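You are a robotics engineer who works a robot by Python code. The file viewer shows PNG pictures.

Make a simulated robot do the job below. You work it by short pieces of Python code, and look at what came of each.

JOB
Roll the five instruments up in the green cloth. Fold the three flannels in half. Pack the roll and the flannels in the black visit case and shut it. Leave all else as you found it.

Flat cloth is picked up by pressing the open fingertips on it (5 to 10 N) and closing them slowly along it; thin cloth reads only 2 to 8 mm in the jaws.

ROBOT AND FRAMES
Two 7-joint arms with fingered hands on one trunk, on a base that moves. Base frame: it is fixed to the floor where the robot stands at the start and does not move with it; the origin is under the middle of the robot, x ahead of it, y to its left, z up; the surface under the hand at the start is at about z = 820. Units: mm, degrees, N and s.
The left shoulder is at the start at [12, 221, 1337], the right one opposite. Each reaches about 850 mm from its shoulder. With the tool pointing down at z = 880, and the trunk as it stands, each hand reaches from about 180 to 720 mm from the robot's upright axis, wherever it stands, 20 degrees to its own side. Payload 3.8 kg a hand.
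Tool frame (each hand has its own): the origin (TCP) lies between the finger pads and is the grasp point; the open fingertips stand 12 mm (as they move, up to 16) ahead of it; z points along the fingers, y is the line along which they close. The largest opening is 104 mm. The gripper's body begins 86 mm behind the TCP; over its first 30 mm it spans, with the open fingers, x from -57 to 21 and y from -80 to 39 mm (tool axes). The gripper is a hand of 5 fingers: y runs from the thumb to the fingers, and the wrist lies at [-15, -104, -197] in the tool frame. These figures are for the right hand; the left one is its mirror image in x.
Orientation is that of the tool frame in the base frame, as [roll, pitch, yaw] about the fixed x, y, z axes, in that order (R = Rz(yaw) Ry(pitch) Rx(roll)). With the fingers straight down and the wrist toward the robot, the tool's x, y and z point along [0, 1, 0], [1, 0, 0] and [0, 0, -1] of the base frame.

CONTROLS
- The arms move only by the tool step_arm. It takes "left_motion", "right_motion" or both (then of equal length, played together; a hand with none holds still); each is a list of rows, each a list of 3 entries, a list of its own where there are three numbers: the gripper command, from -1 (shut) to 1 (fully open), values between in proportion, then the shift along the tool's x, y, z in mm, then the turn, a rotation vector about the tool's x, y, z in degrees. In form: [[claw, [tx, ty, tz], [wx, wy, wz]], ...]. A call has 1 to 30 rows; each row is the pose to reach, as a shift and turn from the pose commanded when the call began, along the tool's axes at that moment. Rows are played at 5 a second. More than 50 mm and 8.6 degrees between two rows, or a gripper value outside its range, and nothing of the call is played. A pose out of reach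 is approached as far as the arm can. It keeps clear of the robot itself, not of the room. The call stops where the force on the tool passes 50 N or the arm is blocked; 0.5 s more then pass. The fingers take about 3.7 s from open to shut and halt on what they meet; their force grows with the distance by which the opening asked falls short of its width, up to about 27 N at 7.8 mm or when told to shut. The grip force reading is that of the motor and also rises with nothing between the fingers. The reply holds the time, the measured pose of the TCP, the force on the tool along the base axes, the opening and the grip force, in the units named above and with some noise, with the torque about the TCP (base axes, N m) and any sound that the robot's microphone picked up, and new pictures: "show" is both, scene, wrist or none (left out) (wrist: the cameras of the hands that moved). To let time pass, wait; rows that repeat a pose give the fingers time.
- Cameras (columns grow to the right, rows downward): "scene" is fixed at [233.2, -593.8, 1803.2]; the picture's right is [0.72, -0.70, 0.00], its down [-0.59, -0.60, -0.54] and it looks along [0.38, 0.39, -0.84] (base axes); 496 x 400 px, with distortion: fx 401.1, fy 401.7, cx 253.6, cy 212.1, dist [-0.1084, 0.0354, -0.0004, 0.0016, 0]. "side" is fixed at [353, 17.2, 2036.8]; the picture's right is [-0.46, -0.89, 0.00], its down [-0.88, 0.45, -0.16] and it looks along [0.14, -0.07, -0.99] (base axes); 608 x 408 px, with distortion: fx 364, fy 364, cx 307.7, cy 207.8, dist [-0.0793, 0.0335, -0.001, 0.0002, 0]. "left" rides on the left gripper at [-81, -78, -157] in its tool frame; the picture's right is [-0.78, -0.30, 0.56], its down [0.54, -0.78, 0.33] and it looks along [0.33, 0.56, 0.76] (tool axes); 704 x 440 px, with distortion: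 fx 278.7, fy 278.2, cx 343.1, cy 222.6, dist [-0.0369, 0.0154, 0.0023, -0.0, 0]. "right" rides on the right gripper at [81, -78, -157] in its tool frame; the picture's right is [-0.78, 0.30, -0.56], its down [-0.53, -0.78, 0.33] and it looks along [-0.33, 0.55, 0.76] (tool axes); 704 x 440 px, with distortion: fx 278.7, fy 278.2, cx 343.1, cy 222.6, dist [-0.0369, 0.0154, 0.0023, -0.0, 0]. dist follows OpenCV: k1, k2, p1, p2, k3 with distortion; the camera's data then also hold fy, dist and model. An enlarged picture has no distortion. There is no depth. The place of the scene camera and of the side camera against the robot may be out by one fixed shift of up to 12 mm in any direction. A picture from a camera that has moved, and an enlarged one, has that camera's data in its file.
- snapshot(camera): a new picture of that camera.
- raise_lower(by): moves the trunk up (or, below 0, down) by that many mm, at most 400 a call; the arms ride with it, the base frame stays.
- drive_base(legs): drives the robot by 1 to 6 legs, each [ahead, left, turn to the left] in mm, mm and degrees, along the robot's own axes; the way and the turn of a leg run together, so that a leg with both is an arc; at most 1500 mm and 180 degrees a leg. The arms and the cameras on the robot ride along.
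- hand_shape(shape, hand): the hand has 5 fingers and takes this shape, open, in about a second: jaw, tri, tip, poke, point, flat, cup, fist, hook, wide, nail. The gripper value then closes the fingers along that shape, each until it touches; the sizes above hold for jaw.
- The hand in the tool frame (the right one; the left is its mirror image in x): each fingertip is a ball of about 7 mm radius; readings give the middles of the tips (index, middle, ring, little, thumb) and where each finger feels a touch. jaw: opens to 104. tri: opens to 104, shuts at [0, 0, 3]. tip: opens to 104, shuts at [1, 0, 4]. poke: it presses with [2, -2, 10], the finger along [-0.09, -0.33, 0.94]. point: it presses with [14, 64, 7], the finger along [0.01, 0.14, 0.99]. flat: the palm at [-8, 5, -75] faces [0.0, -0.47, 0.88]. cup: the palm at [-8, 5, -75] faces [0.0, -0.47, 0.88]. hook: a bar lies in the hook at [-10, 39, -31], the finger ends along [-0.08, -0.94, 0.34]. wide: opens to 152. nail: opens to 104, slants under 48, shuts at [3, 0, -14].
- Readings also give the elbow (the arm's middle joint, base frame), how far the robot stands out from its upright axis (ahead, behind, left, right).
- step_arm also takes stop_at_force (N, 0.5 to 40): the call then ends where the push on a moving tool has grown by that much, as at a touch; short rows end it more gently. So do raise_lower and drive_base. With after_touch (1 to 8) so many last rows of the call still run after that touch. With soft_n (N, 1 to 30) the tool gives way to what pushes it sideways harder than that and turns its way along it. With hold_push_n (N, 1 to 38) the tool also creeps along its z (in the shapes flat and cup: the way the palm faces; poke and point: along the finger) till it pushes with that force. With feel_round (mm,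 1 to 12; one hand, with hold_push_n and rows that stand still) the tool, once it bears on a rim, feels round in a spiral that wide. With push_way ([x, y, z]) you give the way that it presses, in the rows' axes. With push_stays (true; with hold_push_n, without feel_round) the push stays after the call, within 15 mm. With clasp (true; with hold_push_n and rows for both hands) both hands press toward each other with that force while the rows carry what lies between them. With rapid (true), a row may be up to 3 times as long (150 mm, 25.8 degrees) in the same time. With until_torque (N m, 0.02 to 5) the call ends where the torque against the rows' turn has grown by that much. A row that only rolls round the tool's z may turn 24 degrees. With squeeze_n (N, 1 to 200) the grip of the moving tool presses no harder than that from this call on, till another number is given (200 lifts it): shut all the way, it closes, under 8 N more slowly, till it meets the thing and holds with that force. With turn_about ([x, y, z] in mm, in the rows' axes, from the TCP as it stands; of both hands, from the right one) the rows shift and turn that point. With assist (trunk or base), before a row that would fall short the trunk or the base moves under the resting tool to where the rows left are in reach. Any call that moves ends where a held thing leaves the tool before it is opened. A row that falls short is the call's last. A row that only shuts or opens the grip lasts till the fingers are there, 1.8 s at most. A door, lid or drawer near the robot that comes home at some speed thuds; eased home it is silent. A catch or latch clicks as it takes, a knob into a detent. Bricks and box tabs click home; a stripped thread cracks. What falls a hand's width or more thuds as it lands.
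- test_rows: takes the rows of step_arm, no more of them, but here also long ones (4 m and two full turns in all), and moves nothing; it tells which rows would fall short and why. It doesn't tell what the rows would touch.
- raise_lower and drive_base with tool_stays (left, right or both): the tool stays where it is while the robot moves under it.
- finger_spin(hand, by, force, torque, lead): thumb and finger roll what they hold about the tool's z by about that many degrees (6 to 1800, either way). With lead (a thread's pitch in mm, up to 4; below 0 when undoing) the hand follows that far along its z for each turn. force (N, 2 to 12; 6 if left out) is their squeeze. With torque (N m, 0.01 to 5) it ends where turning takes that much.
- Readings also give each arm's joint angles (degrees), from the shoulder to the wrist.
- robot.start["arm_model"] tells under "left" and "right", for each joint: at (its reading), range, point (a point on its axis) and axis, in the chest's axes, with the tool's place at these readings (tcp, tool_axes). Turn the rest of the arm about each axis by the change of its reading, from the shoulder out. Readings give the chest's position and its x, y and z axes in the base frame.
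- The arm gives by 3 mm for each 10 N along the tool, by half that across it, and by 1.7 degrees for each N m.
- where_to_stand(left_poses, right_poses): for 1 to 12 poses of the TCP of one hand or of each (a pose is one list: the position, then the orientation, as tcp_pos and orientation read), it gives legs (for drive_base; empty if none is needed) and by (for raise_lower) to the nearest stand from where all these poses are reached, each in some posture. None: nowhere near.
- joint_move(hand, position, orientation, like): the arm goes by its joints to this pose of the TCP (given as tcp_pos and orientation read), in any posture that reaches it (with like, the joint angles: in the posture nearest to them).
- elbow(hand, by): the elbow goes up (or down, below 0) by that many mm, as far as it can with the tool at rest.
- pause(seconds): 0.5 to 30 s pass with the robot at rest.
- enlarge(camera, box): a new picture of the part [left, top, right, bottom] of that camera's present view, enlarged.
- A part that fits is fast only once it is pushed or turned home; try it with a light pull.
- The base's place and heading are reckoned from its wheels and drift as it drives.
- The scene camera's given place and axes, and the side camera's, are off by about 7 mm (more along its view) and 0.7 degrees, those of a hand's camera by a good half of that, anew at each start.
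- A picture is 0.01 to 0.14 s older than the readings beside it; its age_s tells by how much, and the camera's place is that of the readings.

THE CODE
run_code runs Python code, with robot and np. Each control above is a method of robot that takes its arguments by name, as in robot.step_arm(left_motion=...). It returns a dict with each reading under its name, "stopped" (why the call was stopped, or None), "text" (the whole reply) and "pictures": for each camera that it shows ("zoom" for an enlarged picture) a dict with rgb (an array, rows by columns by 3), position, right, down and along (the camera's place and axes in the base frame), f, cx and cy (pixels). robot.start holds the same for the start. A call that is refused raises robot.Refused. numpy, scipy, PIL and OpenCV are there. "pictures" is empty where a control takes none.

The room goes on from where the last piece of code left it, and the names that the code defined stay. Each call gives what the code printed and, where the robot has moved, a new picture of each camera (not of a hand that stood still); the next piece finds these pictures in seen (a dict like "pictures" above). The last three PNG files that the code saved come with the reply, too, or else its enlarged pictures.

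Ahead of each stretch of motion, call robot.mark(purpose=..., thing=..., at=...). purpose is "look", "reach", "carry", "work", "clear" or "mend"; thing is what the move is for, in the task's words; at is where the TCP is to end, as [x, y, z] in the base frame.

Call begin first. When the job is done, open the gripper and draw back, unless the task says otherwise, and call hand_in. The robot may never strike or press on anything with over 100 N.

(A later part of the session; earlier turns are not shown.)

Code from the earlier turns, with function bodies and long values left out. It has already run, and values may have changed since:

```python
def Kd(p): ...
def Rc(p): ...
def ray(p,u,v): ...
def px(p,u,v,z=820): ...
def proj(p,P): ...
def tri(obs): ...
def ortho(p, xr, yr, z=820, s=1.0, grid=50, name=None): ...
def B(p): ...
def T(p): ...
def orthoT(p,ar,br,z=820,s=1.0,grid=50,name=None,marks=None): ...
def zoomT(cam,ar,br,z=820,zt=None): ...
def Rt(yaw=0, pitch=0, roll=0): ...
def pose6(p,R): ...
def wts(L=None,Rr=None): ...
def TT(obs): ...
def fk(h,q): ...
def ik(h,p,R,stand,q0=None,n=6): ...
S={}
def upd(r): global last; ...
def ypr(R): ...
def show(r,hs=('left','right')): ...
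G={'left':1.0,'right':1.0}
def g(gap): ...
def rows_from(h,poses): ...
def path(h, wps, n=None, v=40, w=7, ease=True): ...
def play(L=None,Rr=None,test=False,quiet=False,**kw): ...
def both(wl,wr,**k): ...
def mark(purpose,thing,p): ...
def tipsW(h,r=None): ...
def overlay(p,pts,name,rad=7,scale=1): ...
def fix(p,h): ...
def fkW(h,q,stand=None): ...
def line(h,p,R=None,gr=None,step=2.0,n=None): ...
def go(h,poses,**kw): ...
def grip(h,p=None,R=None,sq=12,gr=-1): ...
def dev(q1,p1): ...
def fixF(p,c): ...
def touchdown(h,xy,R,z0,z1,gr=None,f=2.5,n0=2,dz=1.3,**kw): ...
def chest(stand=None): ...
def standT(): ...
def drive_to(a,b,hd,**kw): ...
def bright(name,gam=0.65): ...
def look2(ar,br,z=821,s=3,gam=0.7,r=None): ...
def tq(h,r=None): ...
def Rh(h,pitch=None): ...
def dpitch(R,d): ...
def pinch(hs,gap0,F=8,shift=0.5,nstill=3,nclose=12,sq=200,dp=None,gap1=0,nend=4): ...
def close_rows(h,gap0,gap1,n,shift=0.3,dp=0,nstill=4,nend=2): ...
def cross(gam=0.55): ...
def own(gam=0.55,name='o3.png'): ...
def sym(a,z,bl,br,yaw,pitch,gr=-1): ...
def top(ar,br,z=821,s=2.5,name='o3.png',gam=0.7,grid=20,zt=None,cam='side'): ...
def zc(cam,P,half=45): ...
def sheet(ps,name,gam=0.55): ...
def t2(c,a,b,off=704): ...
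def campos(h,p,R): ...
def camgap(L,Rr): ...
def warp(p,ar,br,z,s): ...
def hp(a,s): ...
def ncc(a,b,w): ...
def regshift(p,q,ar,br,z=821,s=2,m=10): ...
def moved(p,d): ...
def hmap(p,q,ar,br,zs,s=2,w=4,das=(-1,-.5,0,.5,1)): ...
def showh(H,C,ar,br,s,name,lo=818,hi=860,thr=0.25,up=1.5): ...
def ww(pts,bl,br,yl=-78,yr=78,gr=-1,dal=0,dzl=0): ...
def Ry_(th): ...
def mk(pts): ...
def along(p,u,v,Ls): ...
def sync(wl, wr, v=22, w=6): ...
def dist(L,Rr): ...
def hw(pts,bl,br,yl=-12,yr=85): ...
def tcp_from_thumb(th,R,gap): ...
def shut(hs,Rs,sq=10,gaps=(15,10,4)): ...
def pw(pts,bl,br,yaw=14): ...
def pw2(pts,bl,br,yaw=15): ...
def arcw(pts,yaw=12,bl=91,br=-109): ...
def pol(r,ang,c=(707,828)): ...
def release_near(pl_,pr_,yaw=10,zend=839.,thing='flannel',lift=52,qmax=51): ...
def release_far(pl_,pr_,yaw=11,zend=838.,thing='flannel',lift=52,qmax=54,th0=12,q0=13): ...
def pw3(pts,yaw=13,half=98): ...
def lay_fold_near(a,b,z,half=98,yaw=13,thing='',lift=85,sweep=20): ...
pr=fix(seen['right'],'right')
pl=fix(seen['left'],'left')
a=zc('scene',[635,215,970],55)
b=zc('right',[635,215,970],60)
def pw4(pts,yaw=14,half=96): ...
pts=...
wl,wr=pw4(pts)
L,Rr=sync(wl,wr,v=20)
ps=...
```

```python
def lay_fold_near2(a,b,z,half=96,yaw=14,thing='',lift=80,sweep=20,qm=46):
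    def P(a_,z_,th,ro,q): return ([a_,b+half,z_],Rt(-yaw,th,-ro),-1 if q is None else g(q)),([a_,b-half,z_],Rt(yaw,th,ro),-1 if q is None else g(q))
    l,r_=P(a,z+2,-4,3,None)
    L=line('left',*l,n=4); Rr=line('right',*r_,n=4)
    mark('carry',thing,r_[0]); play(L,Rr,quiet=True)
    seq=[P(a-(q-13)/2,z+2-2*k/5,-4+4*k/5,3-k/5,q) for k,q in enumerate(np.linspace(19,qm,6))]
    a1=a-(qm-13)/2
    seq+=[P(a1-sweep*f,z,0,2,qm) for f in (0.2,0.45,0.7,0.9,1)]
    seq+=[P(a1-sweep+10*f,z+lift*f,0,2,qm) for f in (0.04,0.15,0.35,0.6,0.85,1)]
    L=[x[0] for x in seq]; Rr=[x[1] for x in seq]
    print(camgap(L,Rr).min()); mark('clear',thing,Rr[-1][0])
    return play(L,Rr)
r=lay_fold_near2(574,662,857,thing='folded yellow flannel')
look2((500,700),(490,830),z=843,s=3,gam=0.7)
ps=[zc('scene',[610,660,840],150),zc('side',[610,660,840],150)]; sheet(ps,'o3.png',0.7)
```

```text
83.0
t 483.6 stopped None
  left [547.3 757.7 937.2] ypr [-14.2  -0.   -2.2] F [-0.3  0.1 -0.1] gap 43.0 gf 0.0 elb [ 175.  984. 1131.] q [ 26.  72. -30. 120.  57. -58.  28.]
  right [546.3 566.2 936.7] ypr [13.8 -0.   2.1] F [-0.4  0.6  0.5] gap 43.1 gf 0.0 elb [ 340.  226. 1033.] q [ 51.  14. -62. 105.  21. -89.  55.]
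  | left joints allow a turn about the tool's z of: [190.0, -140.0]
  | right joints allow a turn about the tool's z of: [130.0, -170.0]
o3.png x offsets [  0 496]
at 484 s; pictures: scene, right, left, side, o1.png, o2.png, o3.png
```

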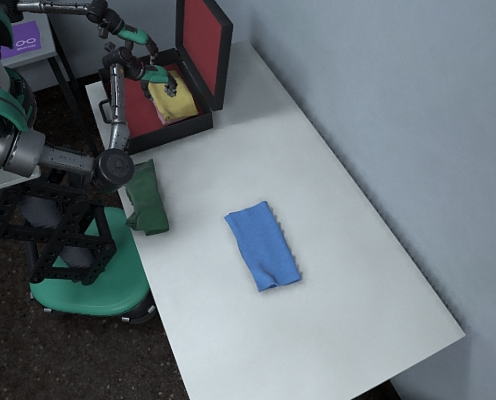

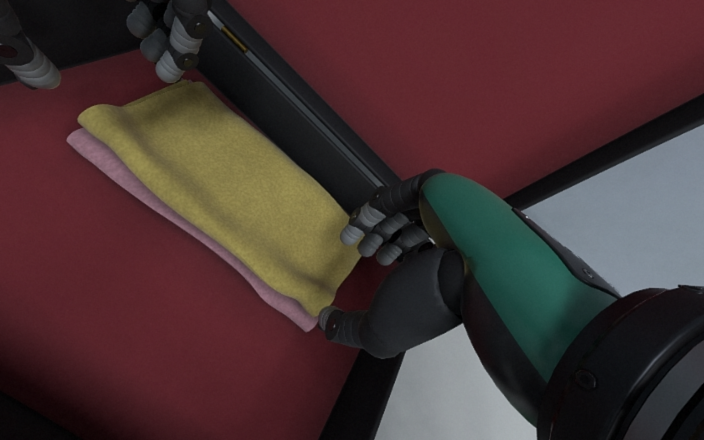

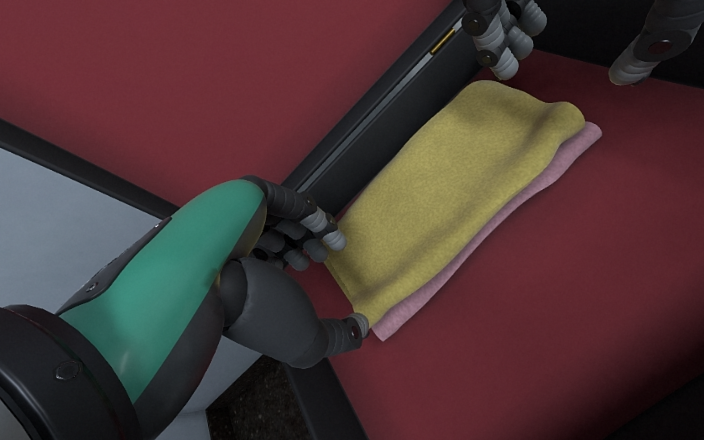

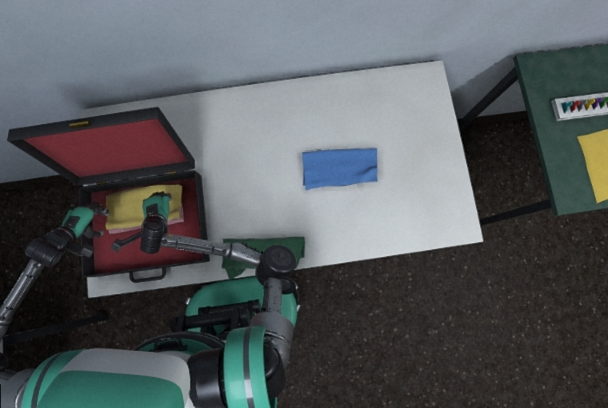

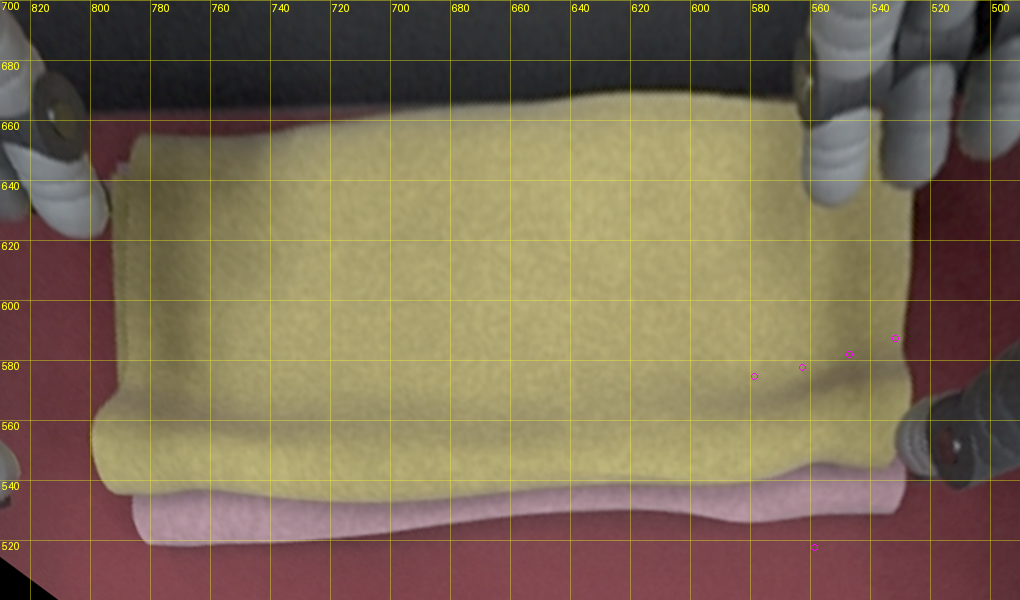

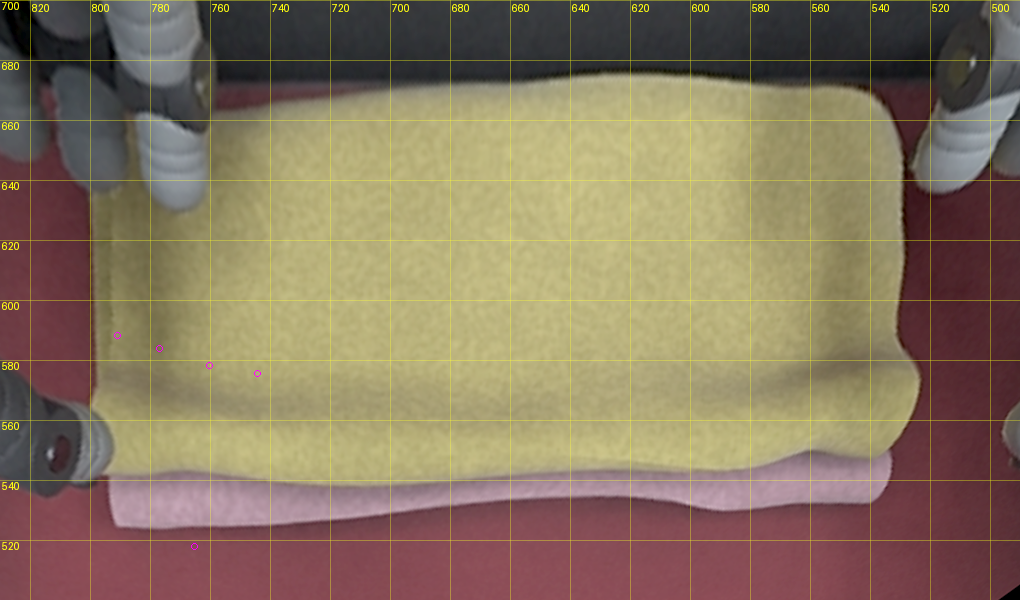

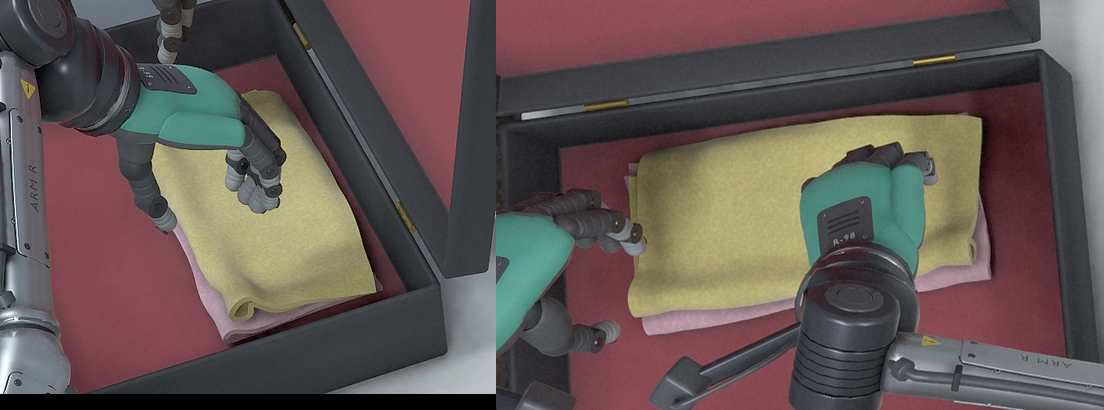

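```python
top((280,900),(-260,900),z=825,s=1.1,name='o3.png',gam=0.7,grid=50)
p=robot.snapshot(camera='scene')['pictures']['scene']
from PIL import Image
Image.fromarray(p['rgb']).resize((992,800),Image.BICUBIC).save('o2.png')
top((520,780),(-220,180),z=828,s=2.6,name='o1.png',gam=0.7,grid=20)
print(standT(), S, G)
```

```text
[8.30049991e+01 4.91501485e+02 2.00000000e-01] {'left': (array([547.34451474, 757.67728102, 937.2       ]), array([[ 2.45126574e-01,  9.69445350e-01, -9.41681310e-03],
       [ 9.68730788e-01, -2.45307386e-01, -3.72148830e-02],
       [-3.83878091e-02, -1.21430643e-16, -9.99262916e-01]])), 'right': (array([546.32335442, 566.21361024, 936.7       ]), array([[-2.38373257e-01,  9.71134280e-01, -8.74075054e-03],
       [ 9.70482060e-01,  2.38533458e-01,  3.55859617e-02],
       [ 3.66437087e-02, -1.24900090e-16, -9.99328394e-01]]))} {'left': -0.11538461538461542, 'right': -0.11538461538461542}
at 484 s; pictures: o3.png, o2.png, o1.png
```

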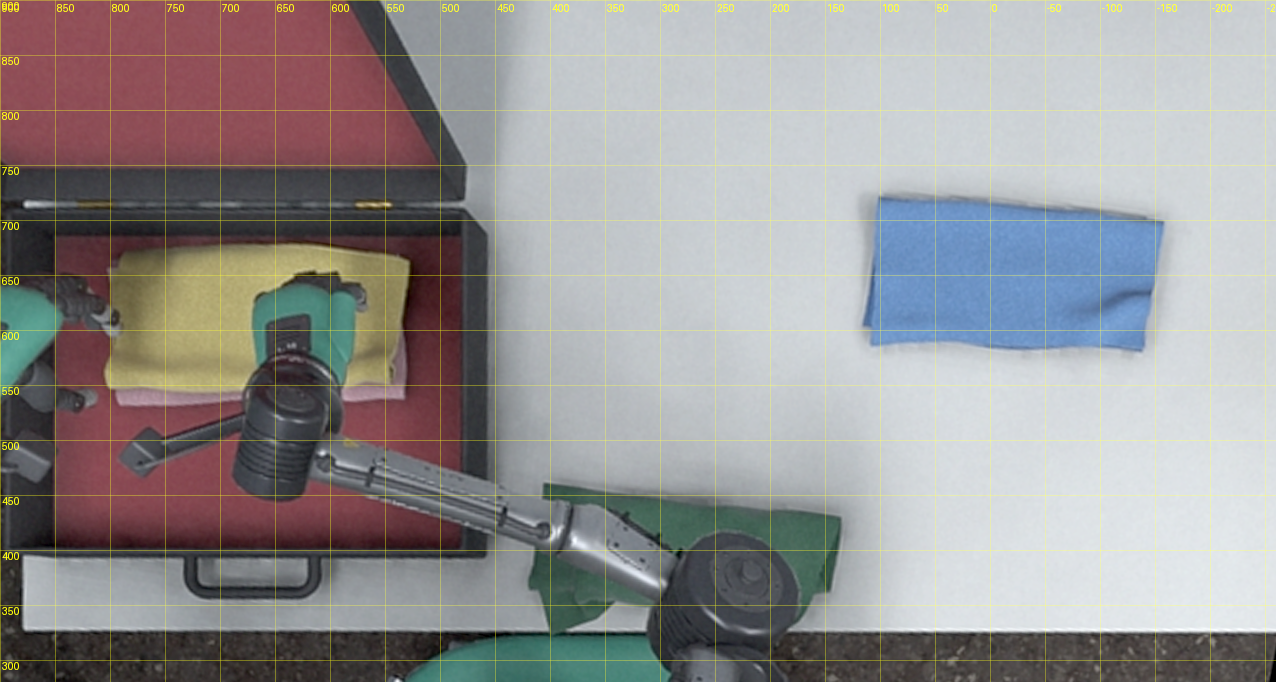

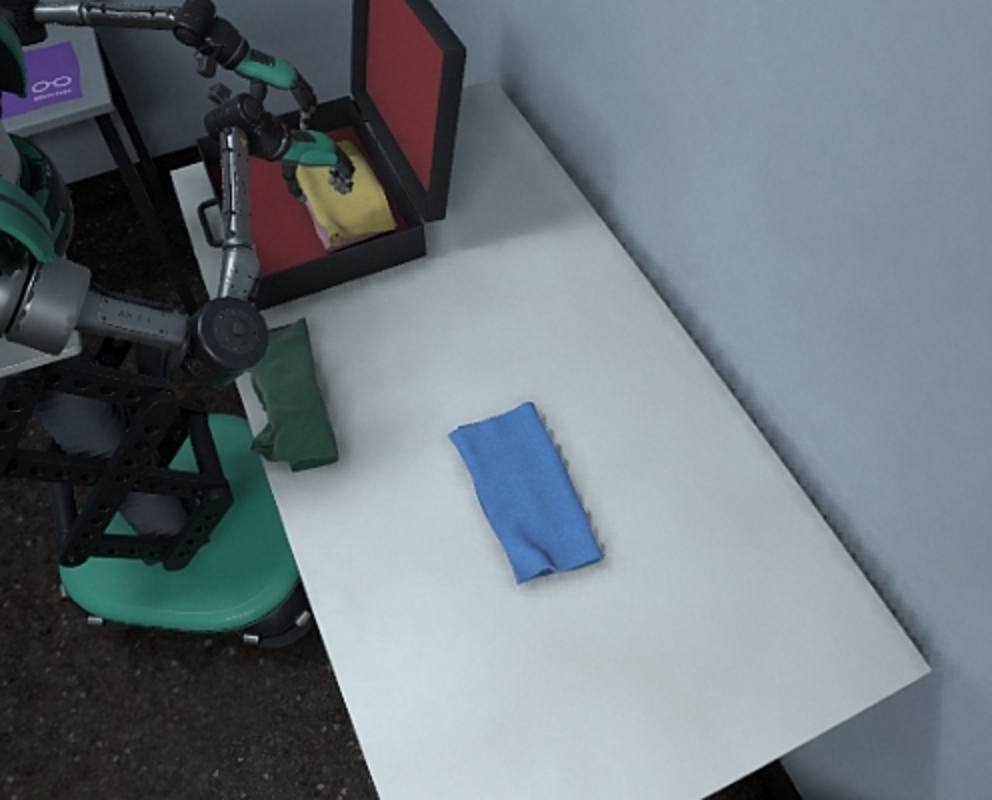

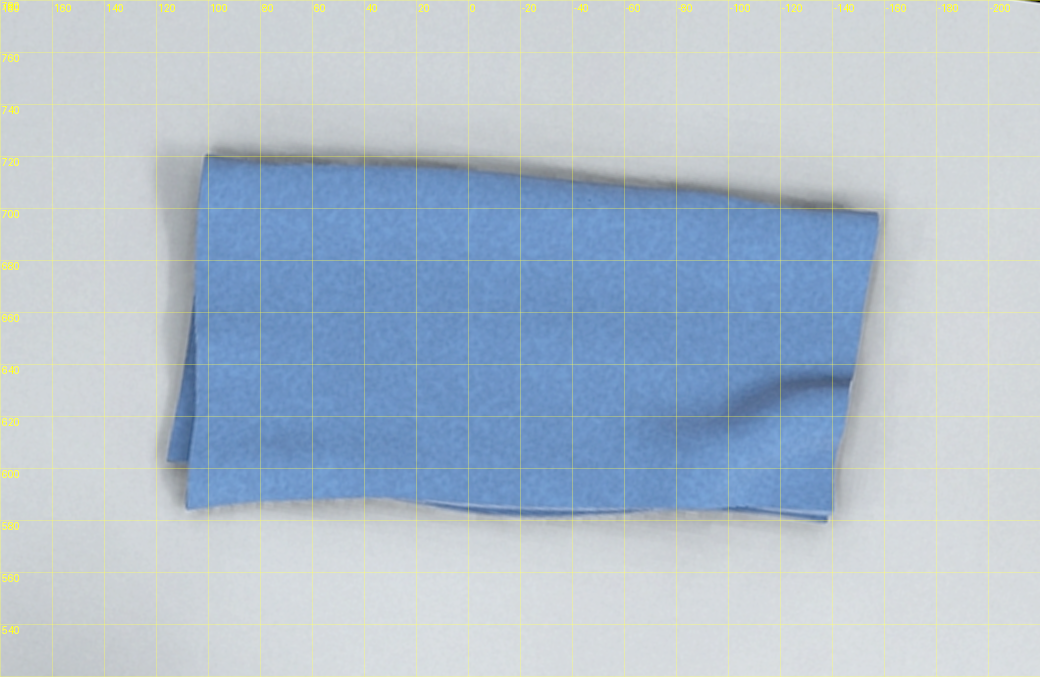

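```python
mark('reach','blue flannel',[590,175,937])
r=drive_to(125,100,0)
print(S['left'][0],S['right'][0])
```

```text
t 486.4 stopped None
  left [593.2 365.5 937. ] ypr [-14.1  -0.   -2.2] F [-0.2 -0.5 -0.2] gap 43.0 gf 0.1 elb [ 220.  592. 1131.] q [ 26.  72. -30. 120.  57. -58.  28.]
  right [593.7 173.7 936.6] ypr [13.9 -0.   2.1] F [0.2 0.5 0.3] gap 43.1 gf 0.1 elb [ 387. -166. 1034.] q [ 51.  14. -62. 105.  21. -89.  55.]
stand [134.   95.5   0.6] chest [ 123.   96. 1224.]
[593.208936   365.54537099 937.        ] [593.70996116 173.65397209 936.6       ]
at 486 s; pictures: scene, right, left, side
```

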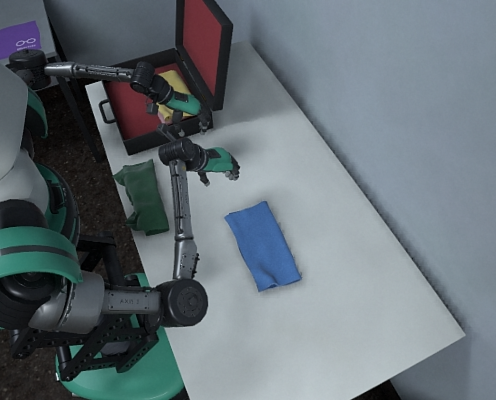

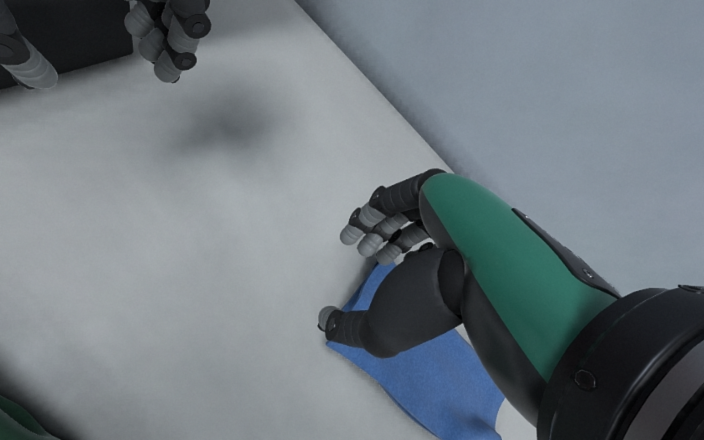

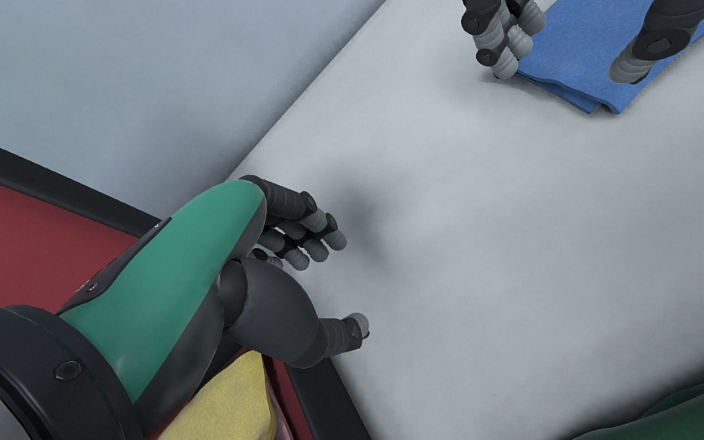

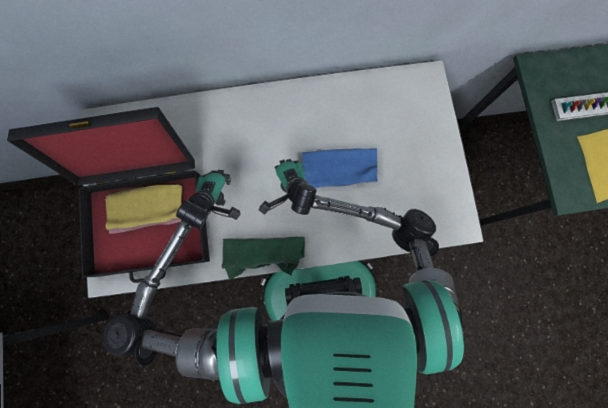

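```python
RL=Rt(-13,-5,-4); RR=Rt(9,-5,4)
wl=[([670,200,915],Rt(-13.5,-2,-3),g(44)),([701,78,858],RL,g(44))]
wr=[([665,0,915],Rt(11,-2,3),g(44)),([686,-120,858],RR,g(44))]
L,Rr=sync(wl,wr,v=36)
print(camgap(L,Rr).round(0))
play(L,Rr,test=True)
print(last['left_fingertips'],last['right_fingertips'])
```

```text
[85. 86. 87. 88. 88. 89. 89. 89. 88. 87. 86. 86.]
TEST 12 every row is in reach
[[-5.9, 30.6, 4.1], [10.2, 29.2, 3.2], [27.4, 30.6, 0.5], [41.8, 31.5, -11.9], [0.0, -30.4, 2.5]] [[5.1, 30.3, 4.2], [-11.2, 29.5, 3.5], [-27.4, 30.0, 1.4], [-42.9, 31.4, -11.8], [-0.7, -29.8, 2.8]]
at 486 s; pictures: scene, side
```

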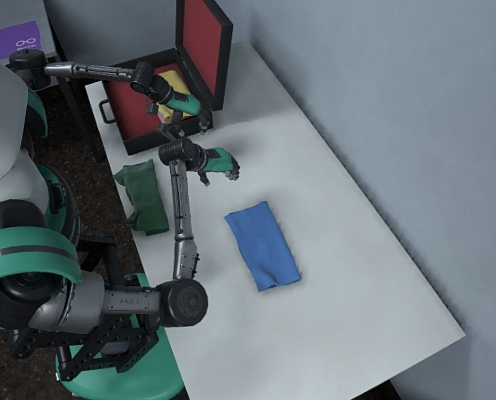

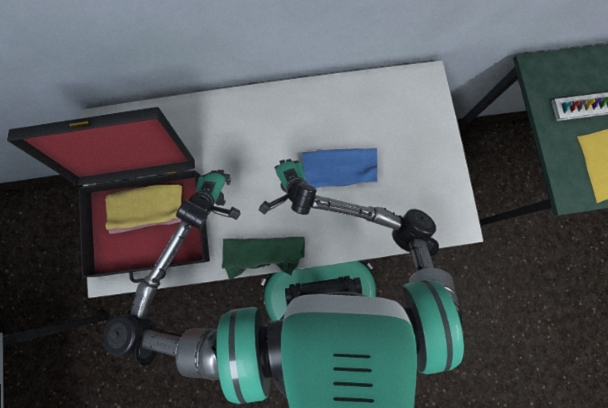

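```python
RL=Rt(-14,-5,-3); RR=Rt(5,-5,3)
wl=[([670,200,915],Rt(-14,-2,-3),g(44)),([701,76,856],RL,g(44))]
wr=[([665,0,915],Rt(9,-2,3),g(44)),([686,-122,856],RR,g(44))]
L,Rr=sync(wl,wr,v=36)
print(camgap(L,Rr).round(0))
mark('reach','blue flannel',[686,-122,856])
r=play(L,Rr)
look2((600,780),(-200,160),z=826,s=3)
```

```text
[84. 85. 86. 87. 87. 87. 86. 84. 82. 79. 77. 76.]
t 489.4 stopped None
  left [700.5  77.1 856.4] ypr [-14.1  -5.   -2.9] F [-0.4 -0.1  0.3] gap 43.0 gf 0.0 elb [ 388.  352. 1038.] q [ 52.  11. -56.  76.  28. -70.  37.]
  right [ 686.  -121.7  856.9] ypr [ 5.2 -5.   2.9] F [0.3 0.4 0. ] gap 43.3 gf 0.0 elb [ 314. -316. 1057.] q [ 40.  46. -44.  94.  42. -65.  32.]
  | left joints allow a turn about the tool's z of: [80.0, -80.0]
  | right joints allow a turn about the tool's z of: [130.0, -100.0]
at 489 s; pictures: scene, right, left, side, o1.png, o2.png
```

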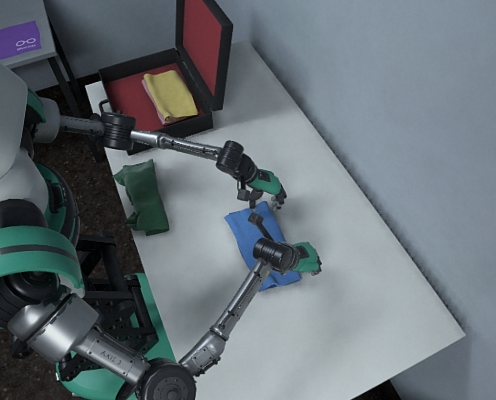

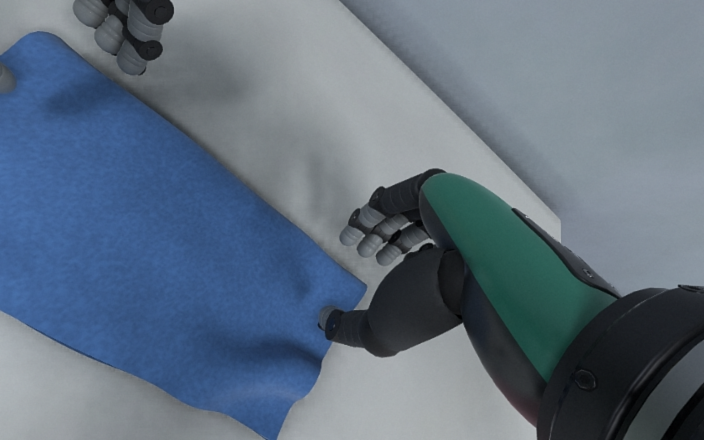

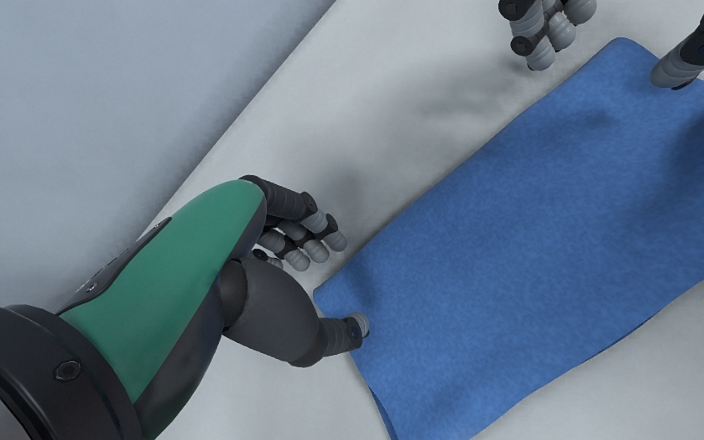

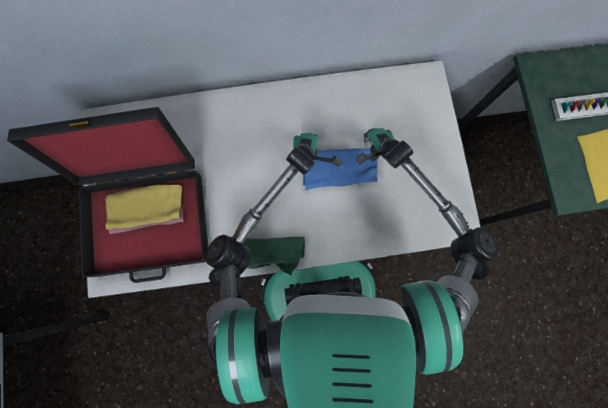

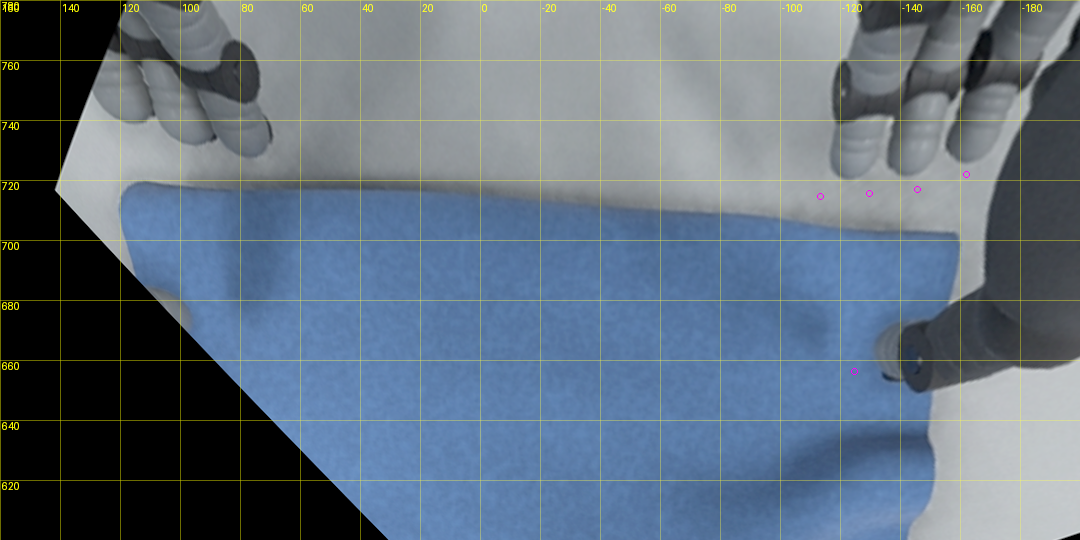

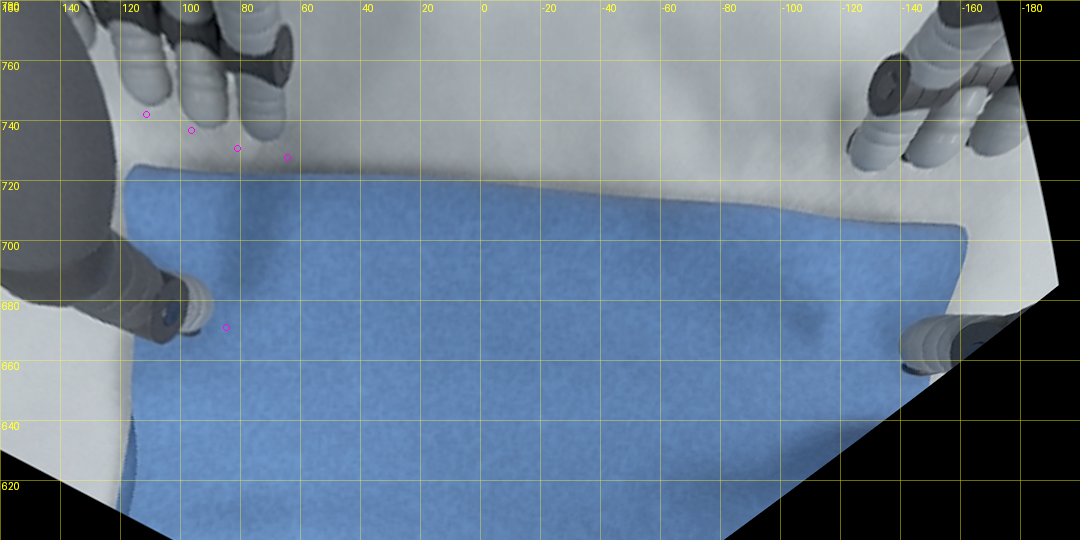

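```python
pl=np.array([703,77,836.]); pr=np.array([685,-122,836.])
mark('reach','blue flannel',[685,-122,831])
L=line('left',pl,RL,g(44),n=4); Rr=line('right',pr,RR,g(44),n=4)
r=play(L,Rr,quiet=True)
r=play([(pl,RL,g(44))]*6,[(pr,RR,g(44))]*6,hold_push_n=6.5)
print(tq('left'),tq('right'))
print([l for l in r['text'].split('\n') if 'touch' in l or 'feel' in l])
```

```text
t 491.9 stopped None
  left [703.   77.3 833.3] ypr [-14.   -4.6  -2.9] F [1.2 0.8 6.6] gap 43.3 gf 0.2 elb [ 384.  348. 1033.] q [ 51.  10. -57.  72.  26. -66.  36.]
  right [ 684.8 -121.7  832.9] ypr [ 4.6 -4.5  3.2] F [ 0.6 -0.8  5.3] gap 45.2 gf 0.0 elb [ 311. -314. 1052.] q [ 39.  45. -46.  92.  40. -61.  33.]
  | left_touch: [-, [15.2, 27.3, 11.9], -, -, -]
  | right_touch: [-, [-15.0, 27.1, 10.6], -, -, -]
  | left joints allow a turn about the tool's z of: [70.0, -70.0]
  | right joints allow a turn about the tool's z of: [130.0, -100.0]
[-0.072  0.091 -0.034] [-0.004 -0.119  0.059]
['left_touch: [-, [15.2, 27.3, 11.9], -, -, -]', 'right_touch: [-, [-15.0, 27.1, 10.6], -, -, -]']
at 492 s; pictures: scene, right, left, side
```

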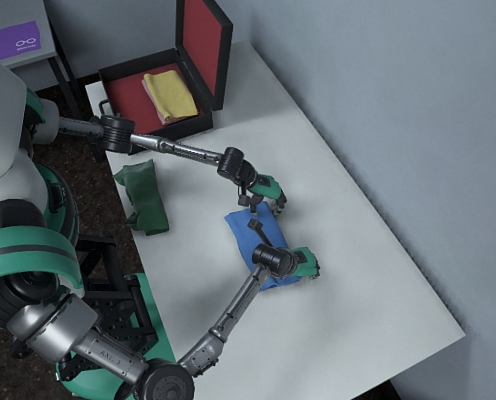

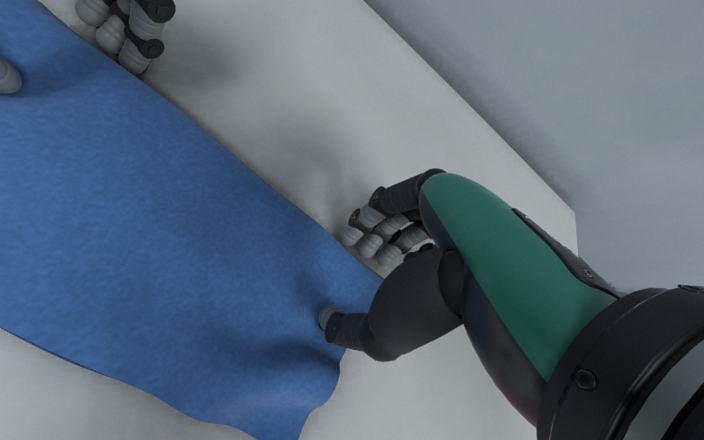

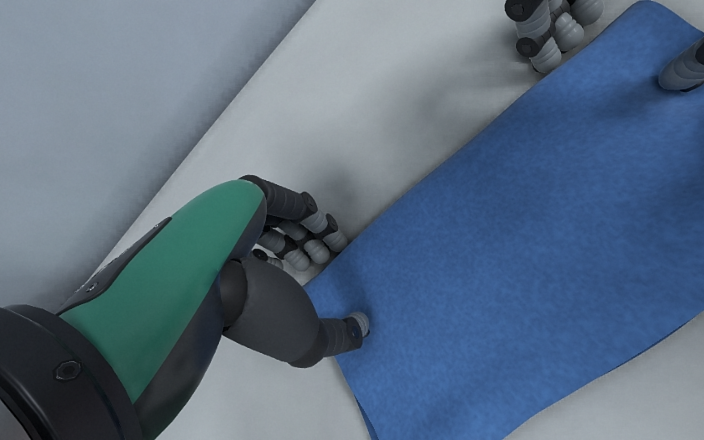

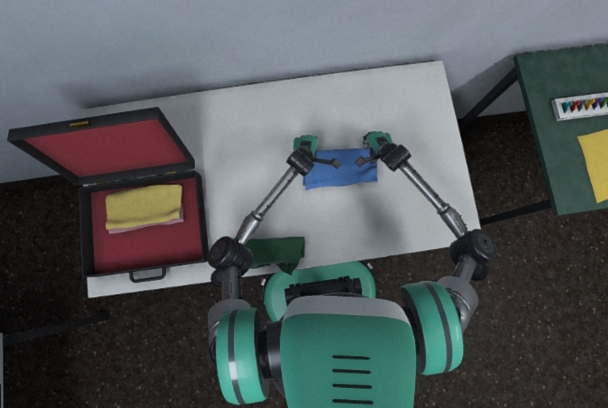

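```python
mark('reach','blue flannel',S['right'][0]+[-8,0,0])
L=close_rows('left',44,23,7,shift=-0.4,nstill=1,nend=2); Rr=close_rows('right',44,23,7,shift=-0.4,nstill=1,nend=2)
r=play(L,Rr,hold_push_n=6.5)
print(tq('left'),tq('right'))
own(0.7)
```

```text
t 494.4 stopped None
  left [694.5  78.5 832.2] ypr [-14.1  -4.7  -3. ] F [ 2.1 -0.8  7.6] gap 19.5 gf 0.9 elb [ 379.  353. 1029.] q [ 50.  11. -57.  75.  26. -67.  37.]
  right [ 677.5 -120.7  831.8] ypr [ 4.6 -4.5  3.4] F [1.7 0.7 7.3] gap 19.5 gf 0.8 elb [ 306. -317. 1052.] q [ 38.  46. -46.  94.  40. -61.  34.]
  | left_touch: [-, [15.4, 15.2, 12.7], -, -, -]
  | right_touch: [-, [-14.4, 14.0, 11.0], -, -, -]
  | left joints allow a turn about the tool's z of: [70.0, -70.0]
  | right joints allow a turn about the tool's z of: [130.0, -100.0]
[ 0.062  0.04  -0.027] [ 0.061 -0.063  0.069]
at 495 s; pictures: scene, right, left, side, o3.png
```

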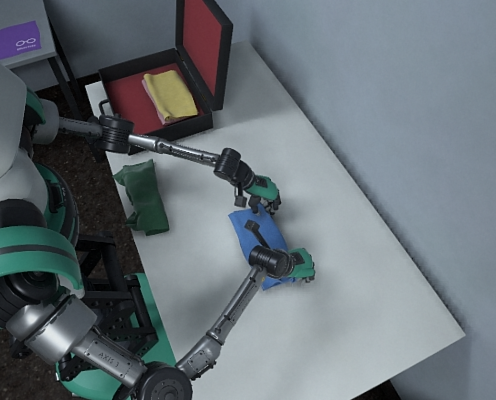

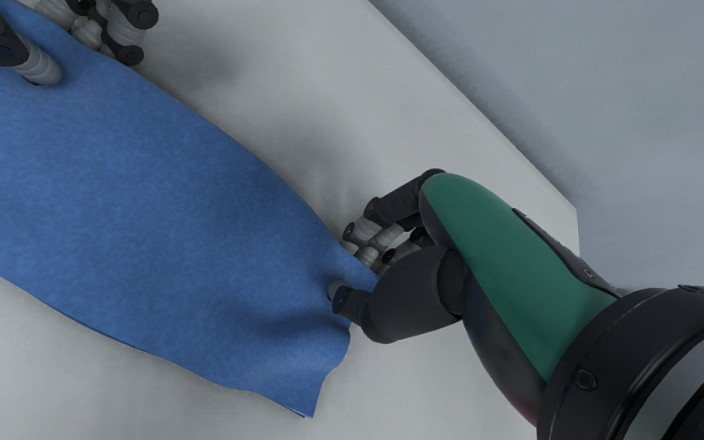

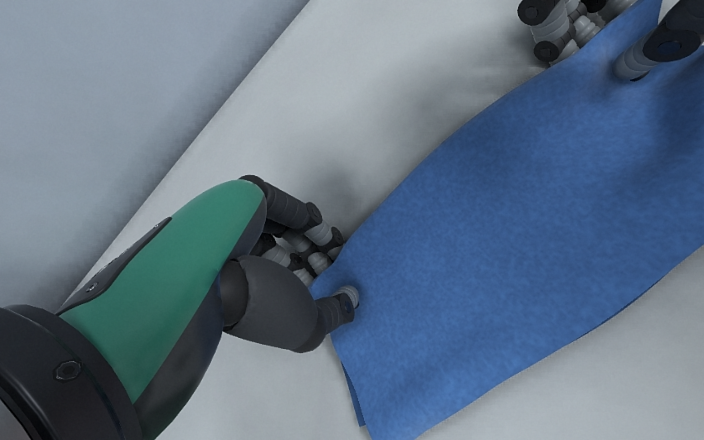

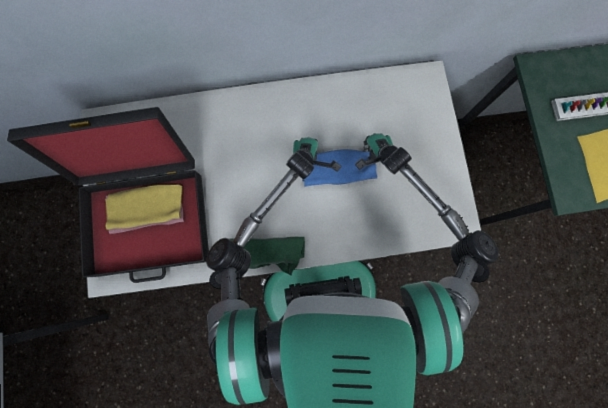

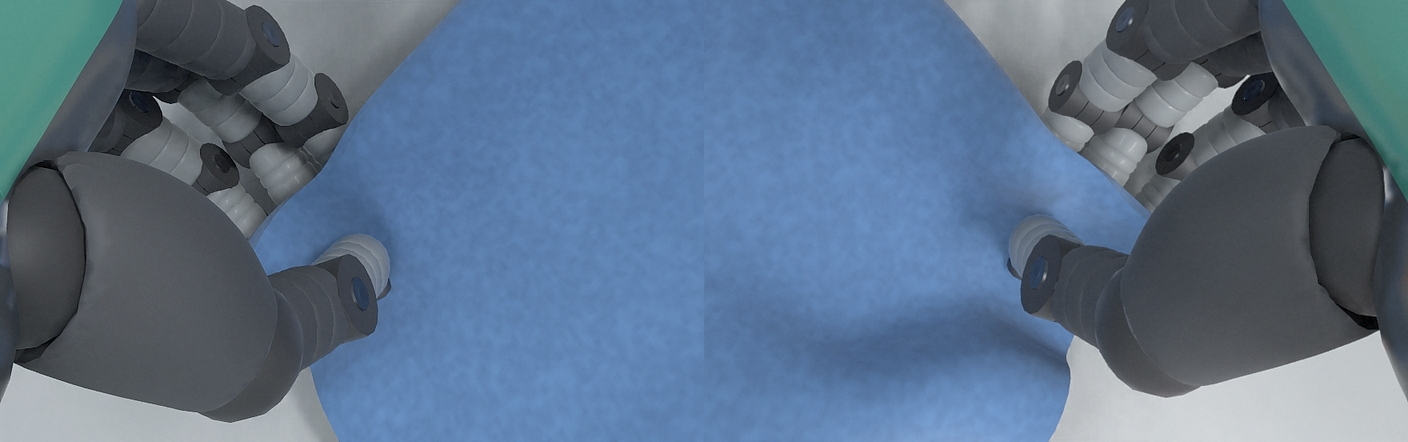

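```python
shut(['left','right'],{'left':RL,'right':RR})
own(0.7)
```

```text
left gap 16.2 9.7 [[-6.1, 13.4, 2.9], [11.3, 14.1, 3.0], [26.4, 10.3, -0.4], [43.3, 12.6, -12.0], [-0.9, -10.8, 1.3]]
right gap 15.8 10.3 [[5.9, 12.3, 1.8], [-11.1, 13.5, 3.2], [-26.7, 8.9, 0.4], [-42.7, 11.3, -11.8], [1.3, -10.0, 1.7]]
at 496 s; pictures: scene, right, side, o3.png
```

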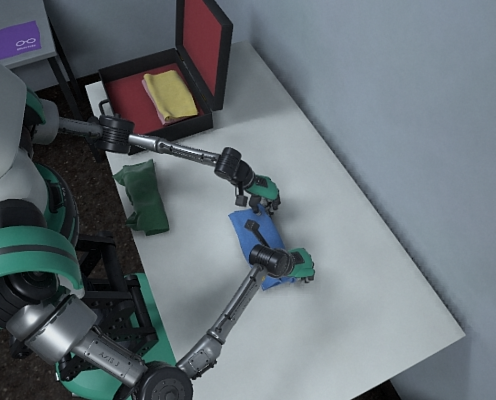

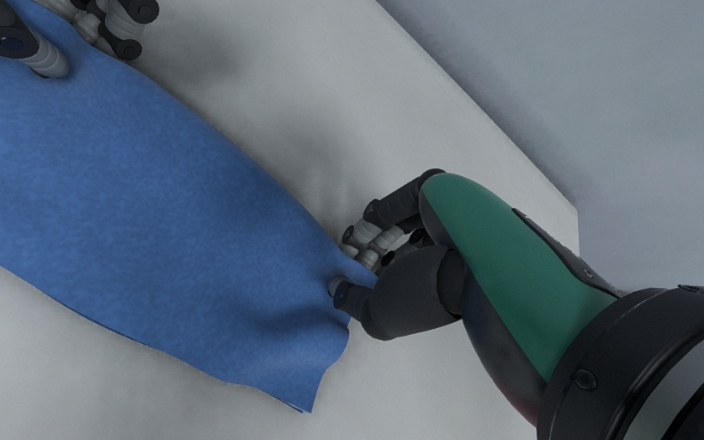

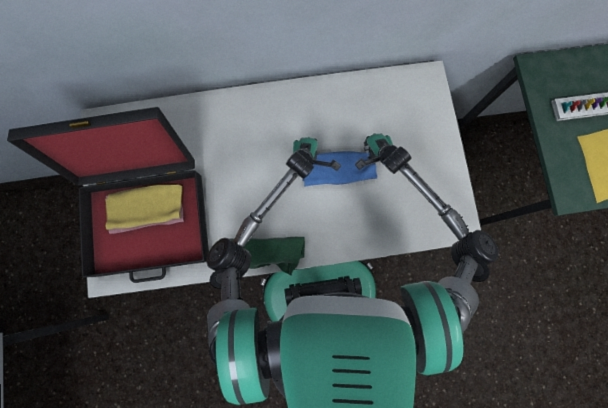

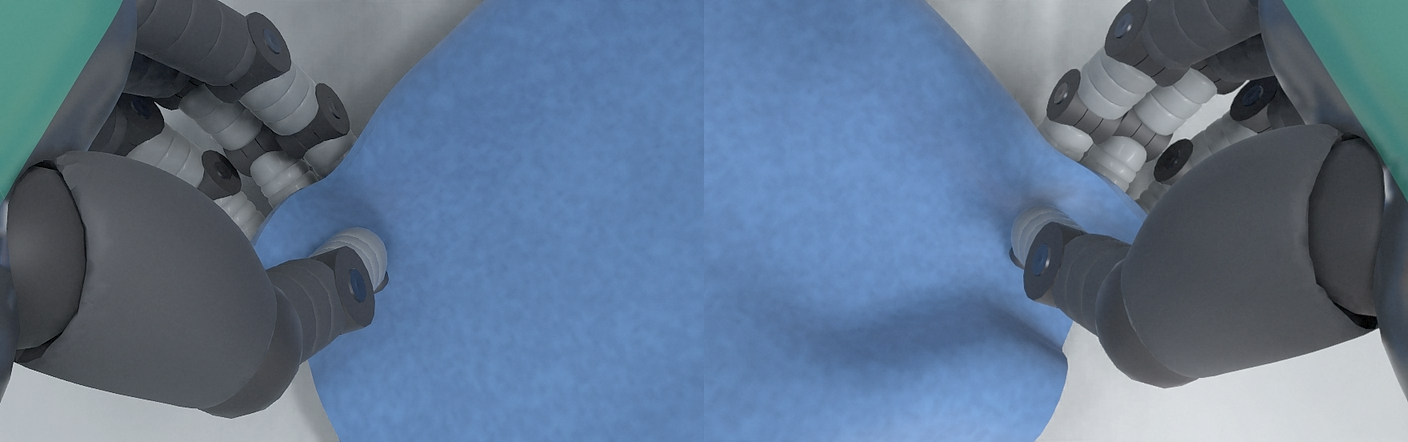

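```python
wl=[([689,78.5,860],Rt(-14,-3,-3),-1),([660,80,910],Rt(-14,0,-3),-1),([620,90,965],Rt(-13,0,-3),-1)]
wr=[([673,-120.7,860],Rt(6,-3,3),-1),([648,-119,910],Rt(8,0,3),-1),([616,-109,965],Rt(11,0,3),-1)]
L,Rr=sync(wl,wr,v=22)
print(camgap(L,Rr).round(0))
mark('carry','blue flannel',[616,-109,965])
r=play(L,Rr)
own(0.7)
```

```text
[79. 80. 82. 84. 86. 87. 88. 88. 89. 89.]
t 498.2 stopped None
  left [619.9  90.  962. ] ypr [-13.1  -0.2  -2.6] F [ 0.2  0.3 -0.3] gap 13.0 gf 10.2 elb [ 372.  401. 1035.] q [ 49.  20. -53. 108.  26. -89.  46.]
  right [ 615.9 -109.4  961.8] ypr [11.3 -0.1  3.1] F [0.2 0.5 0. ] gap 8.0 gf 10.3 elb [ 275. -368. 1102.] q [ 37.  61. -37. 120.  50. -70.  37.]
  | left joints allow a turn about the tool's z of: [200.0, -130.0]
  | right joints allow a turn about the tool's z of: [130.0, -200.0]
at 499 s; pictures: scene, right, left, side, o3.png
```

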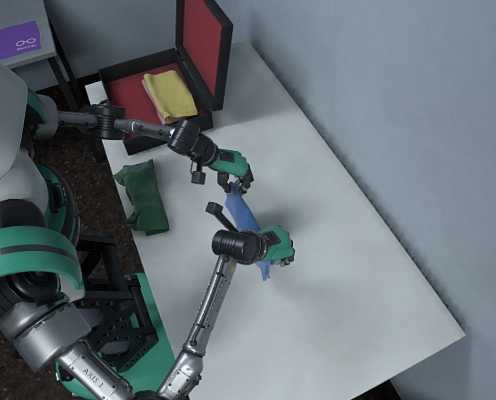

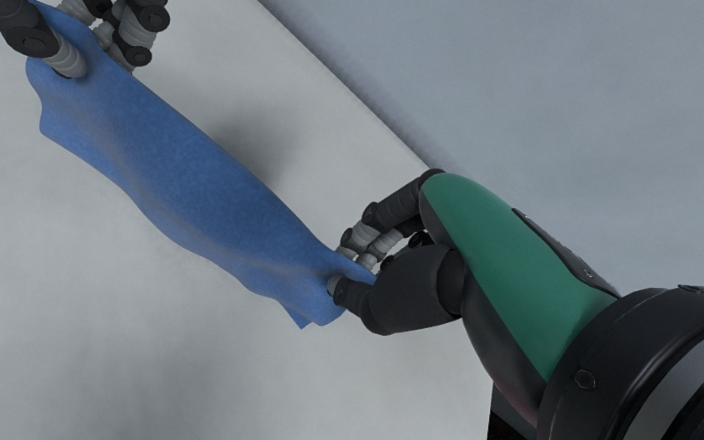

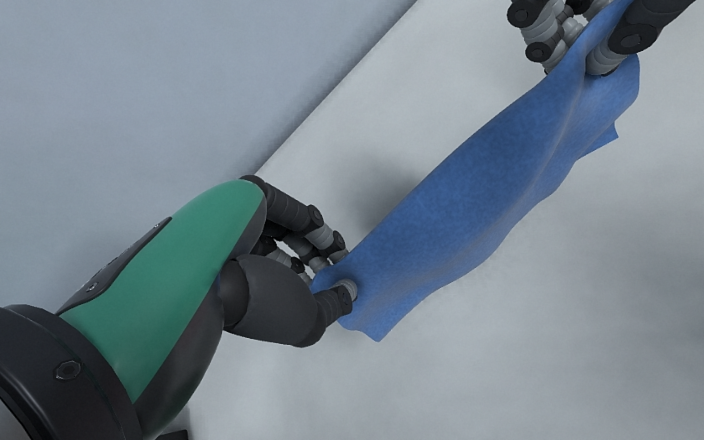

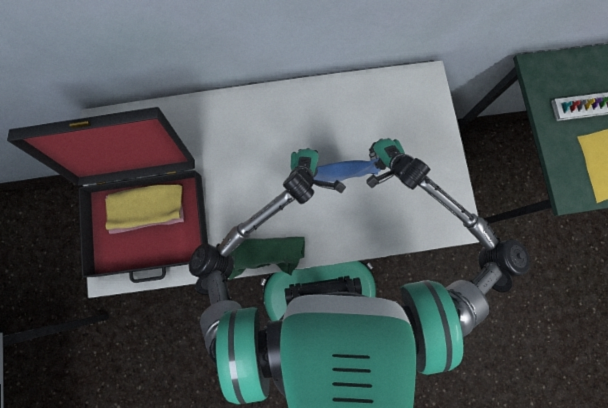

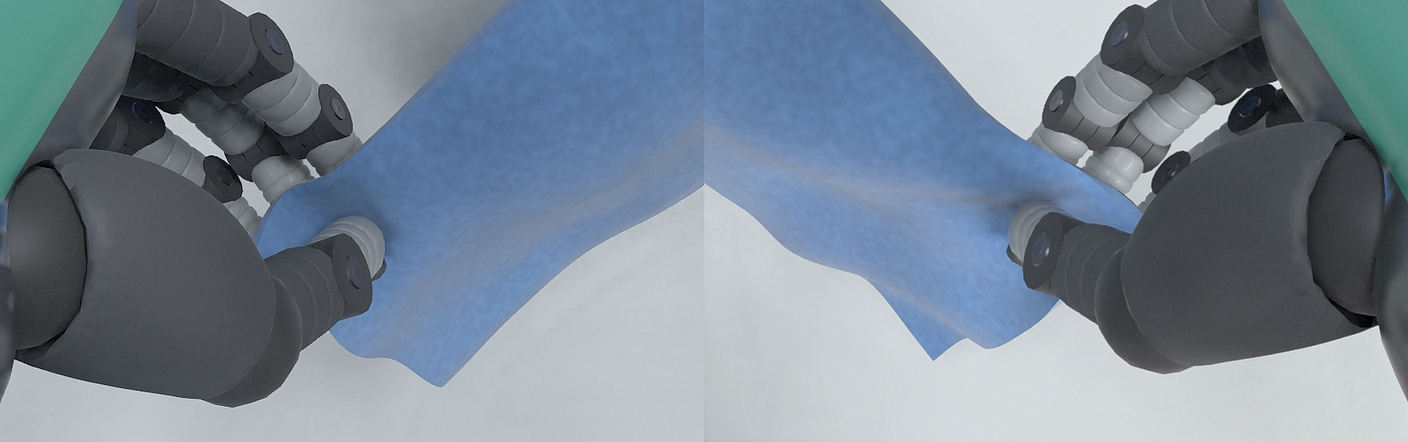

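```python
wl,wr=pw4([(603,100,1010,0,2,0),(592,280,1030,0,2,0)],yaw=12.5,half=99.5)
L,Rr=sync(wl,wr,v=34)
print(camgap(L,Rr).round(0))
if play(L,Rr,test=True):
    mark('carry','blue flannel',[548,565,1030])
    r=play(L,Rr)
    if not r['stopped'] and min(last['left_finger_gap'],last['right_finger_gap'])>4:
        r=drive_to(88,480,0)
```

```text
[89. 88. 87. 86. 85. 85. 85. 85. 85. 85. 85. 85.]
TEST 12 every row is in reach
t 502.3 stopped None
  left [ 591.8  379.4 1030.1] ypr [-12.5   0.1  -2.1] F [-0.3 -0.1 -0.2] gap 13.0 gf 9.8 elb [ 228.  585. 1118.] q [ 25.  67. -12. 123.  64. -76.  24.]
  right [ 592.5  180.9 1029.4] ypr [12.4 -0.   1.8] F [-0.1  0.5  0.2] gap 8.0 gf 9.9 elb [ 426. -154. 1090.] q [ 65.  12. -62. 106.  31. -99.  59.]
  | left joints allow a turn about the tool's z of: [190.0, -140.0]
  | right joints allow a turn about the tool's z of: [120.0, -160.0]
t 505.5 stopped None
  left [ 552.7  743.6 1030.1] ypr [-13.5   0.1  -2. ] F [-0.3 -0.2  0.4] gap 13.0 gf 9.5 elb [ 193.  957. 1118.] q [ 26.  67. -12. 123.  64. -76.  24.]
  right [ 550.5  545.1 1029.1] ypr [11.4 -0.   1.9] F [0.1 0.4 0.1] gap 8.0 gf 10.0 elb [ 378.  215. 1090.] q [ 65.  12. -62. 106.  31. -98.  59.]
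stand [ 8.770e+01  4.699e+02 -3.000e-01] chest [  80.  470. 1223.]
at 506 s; pictures: scene, right, left, side
```

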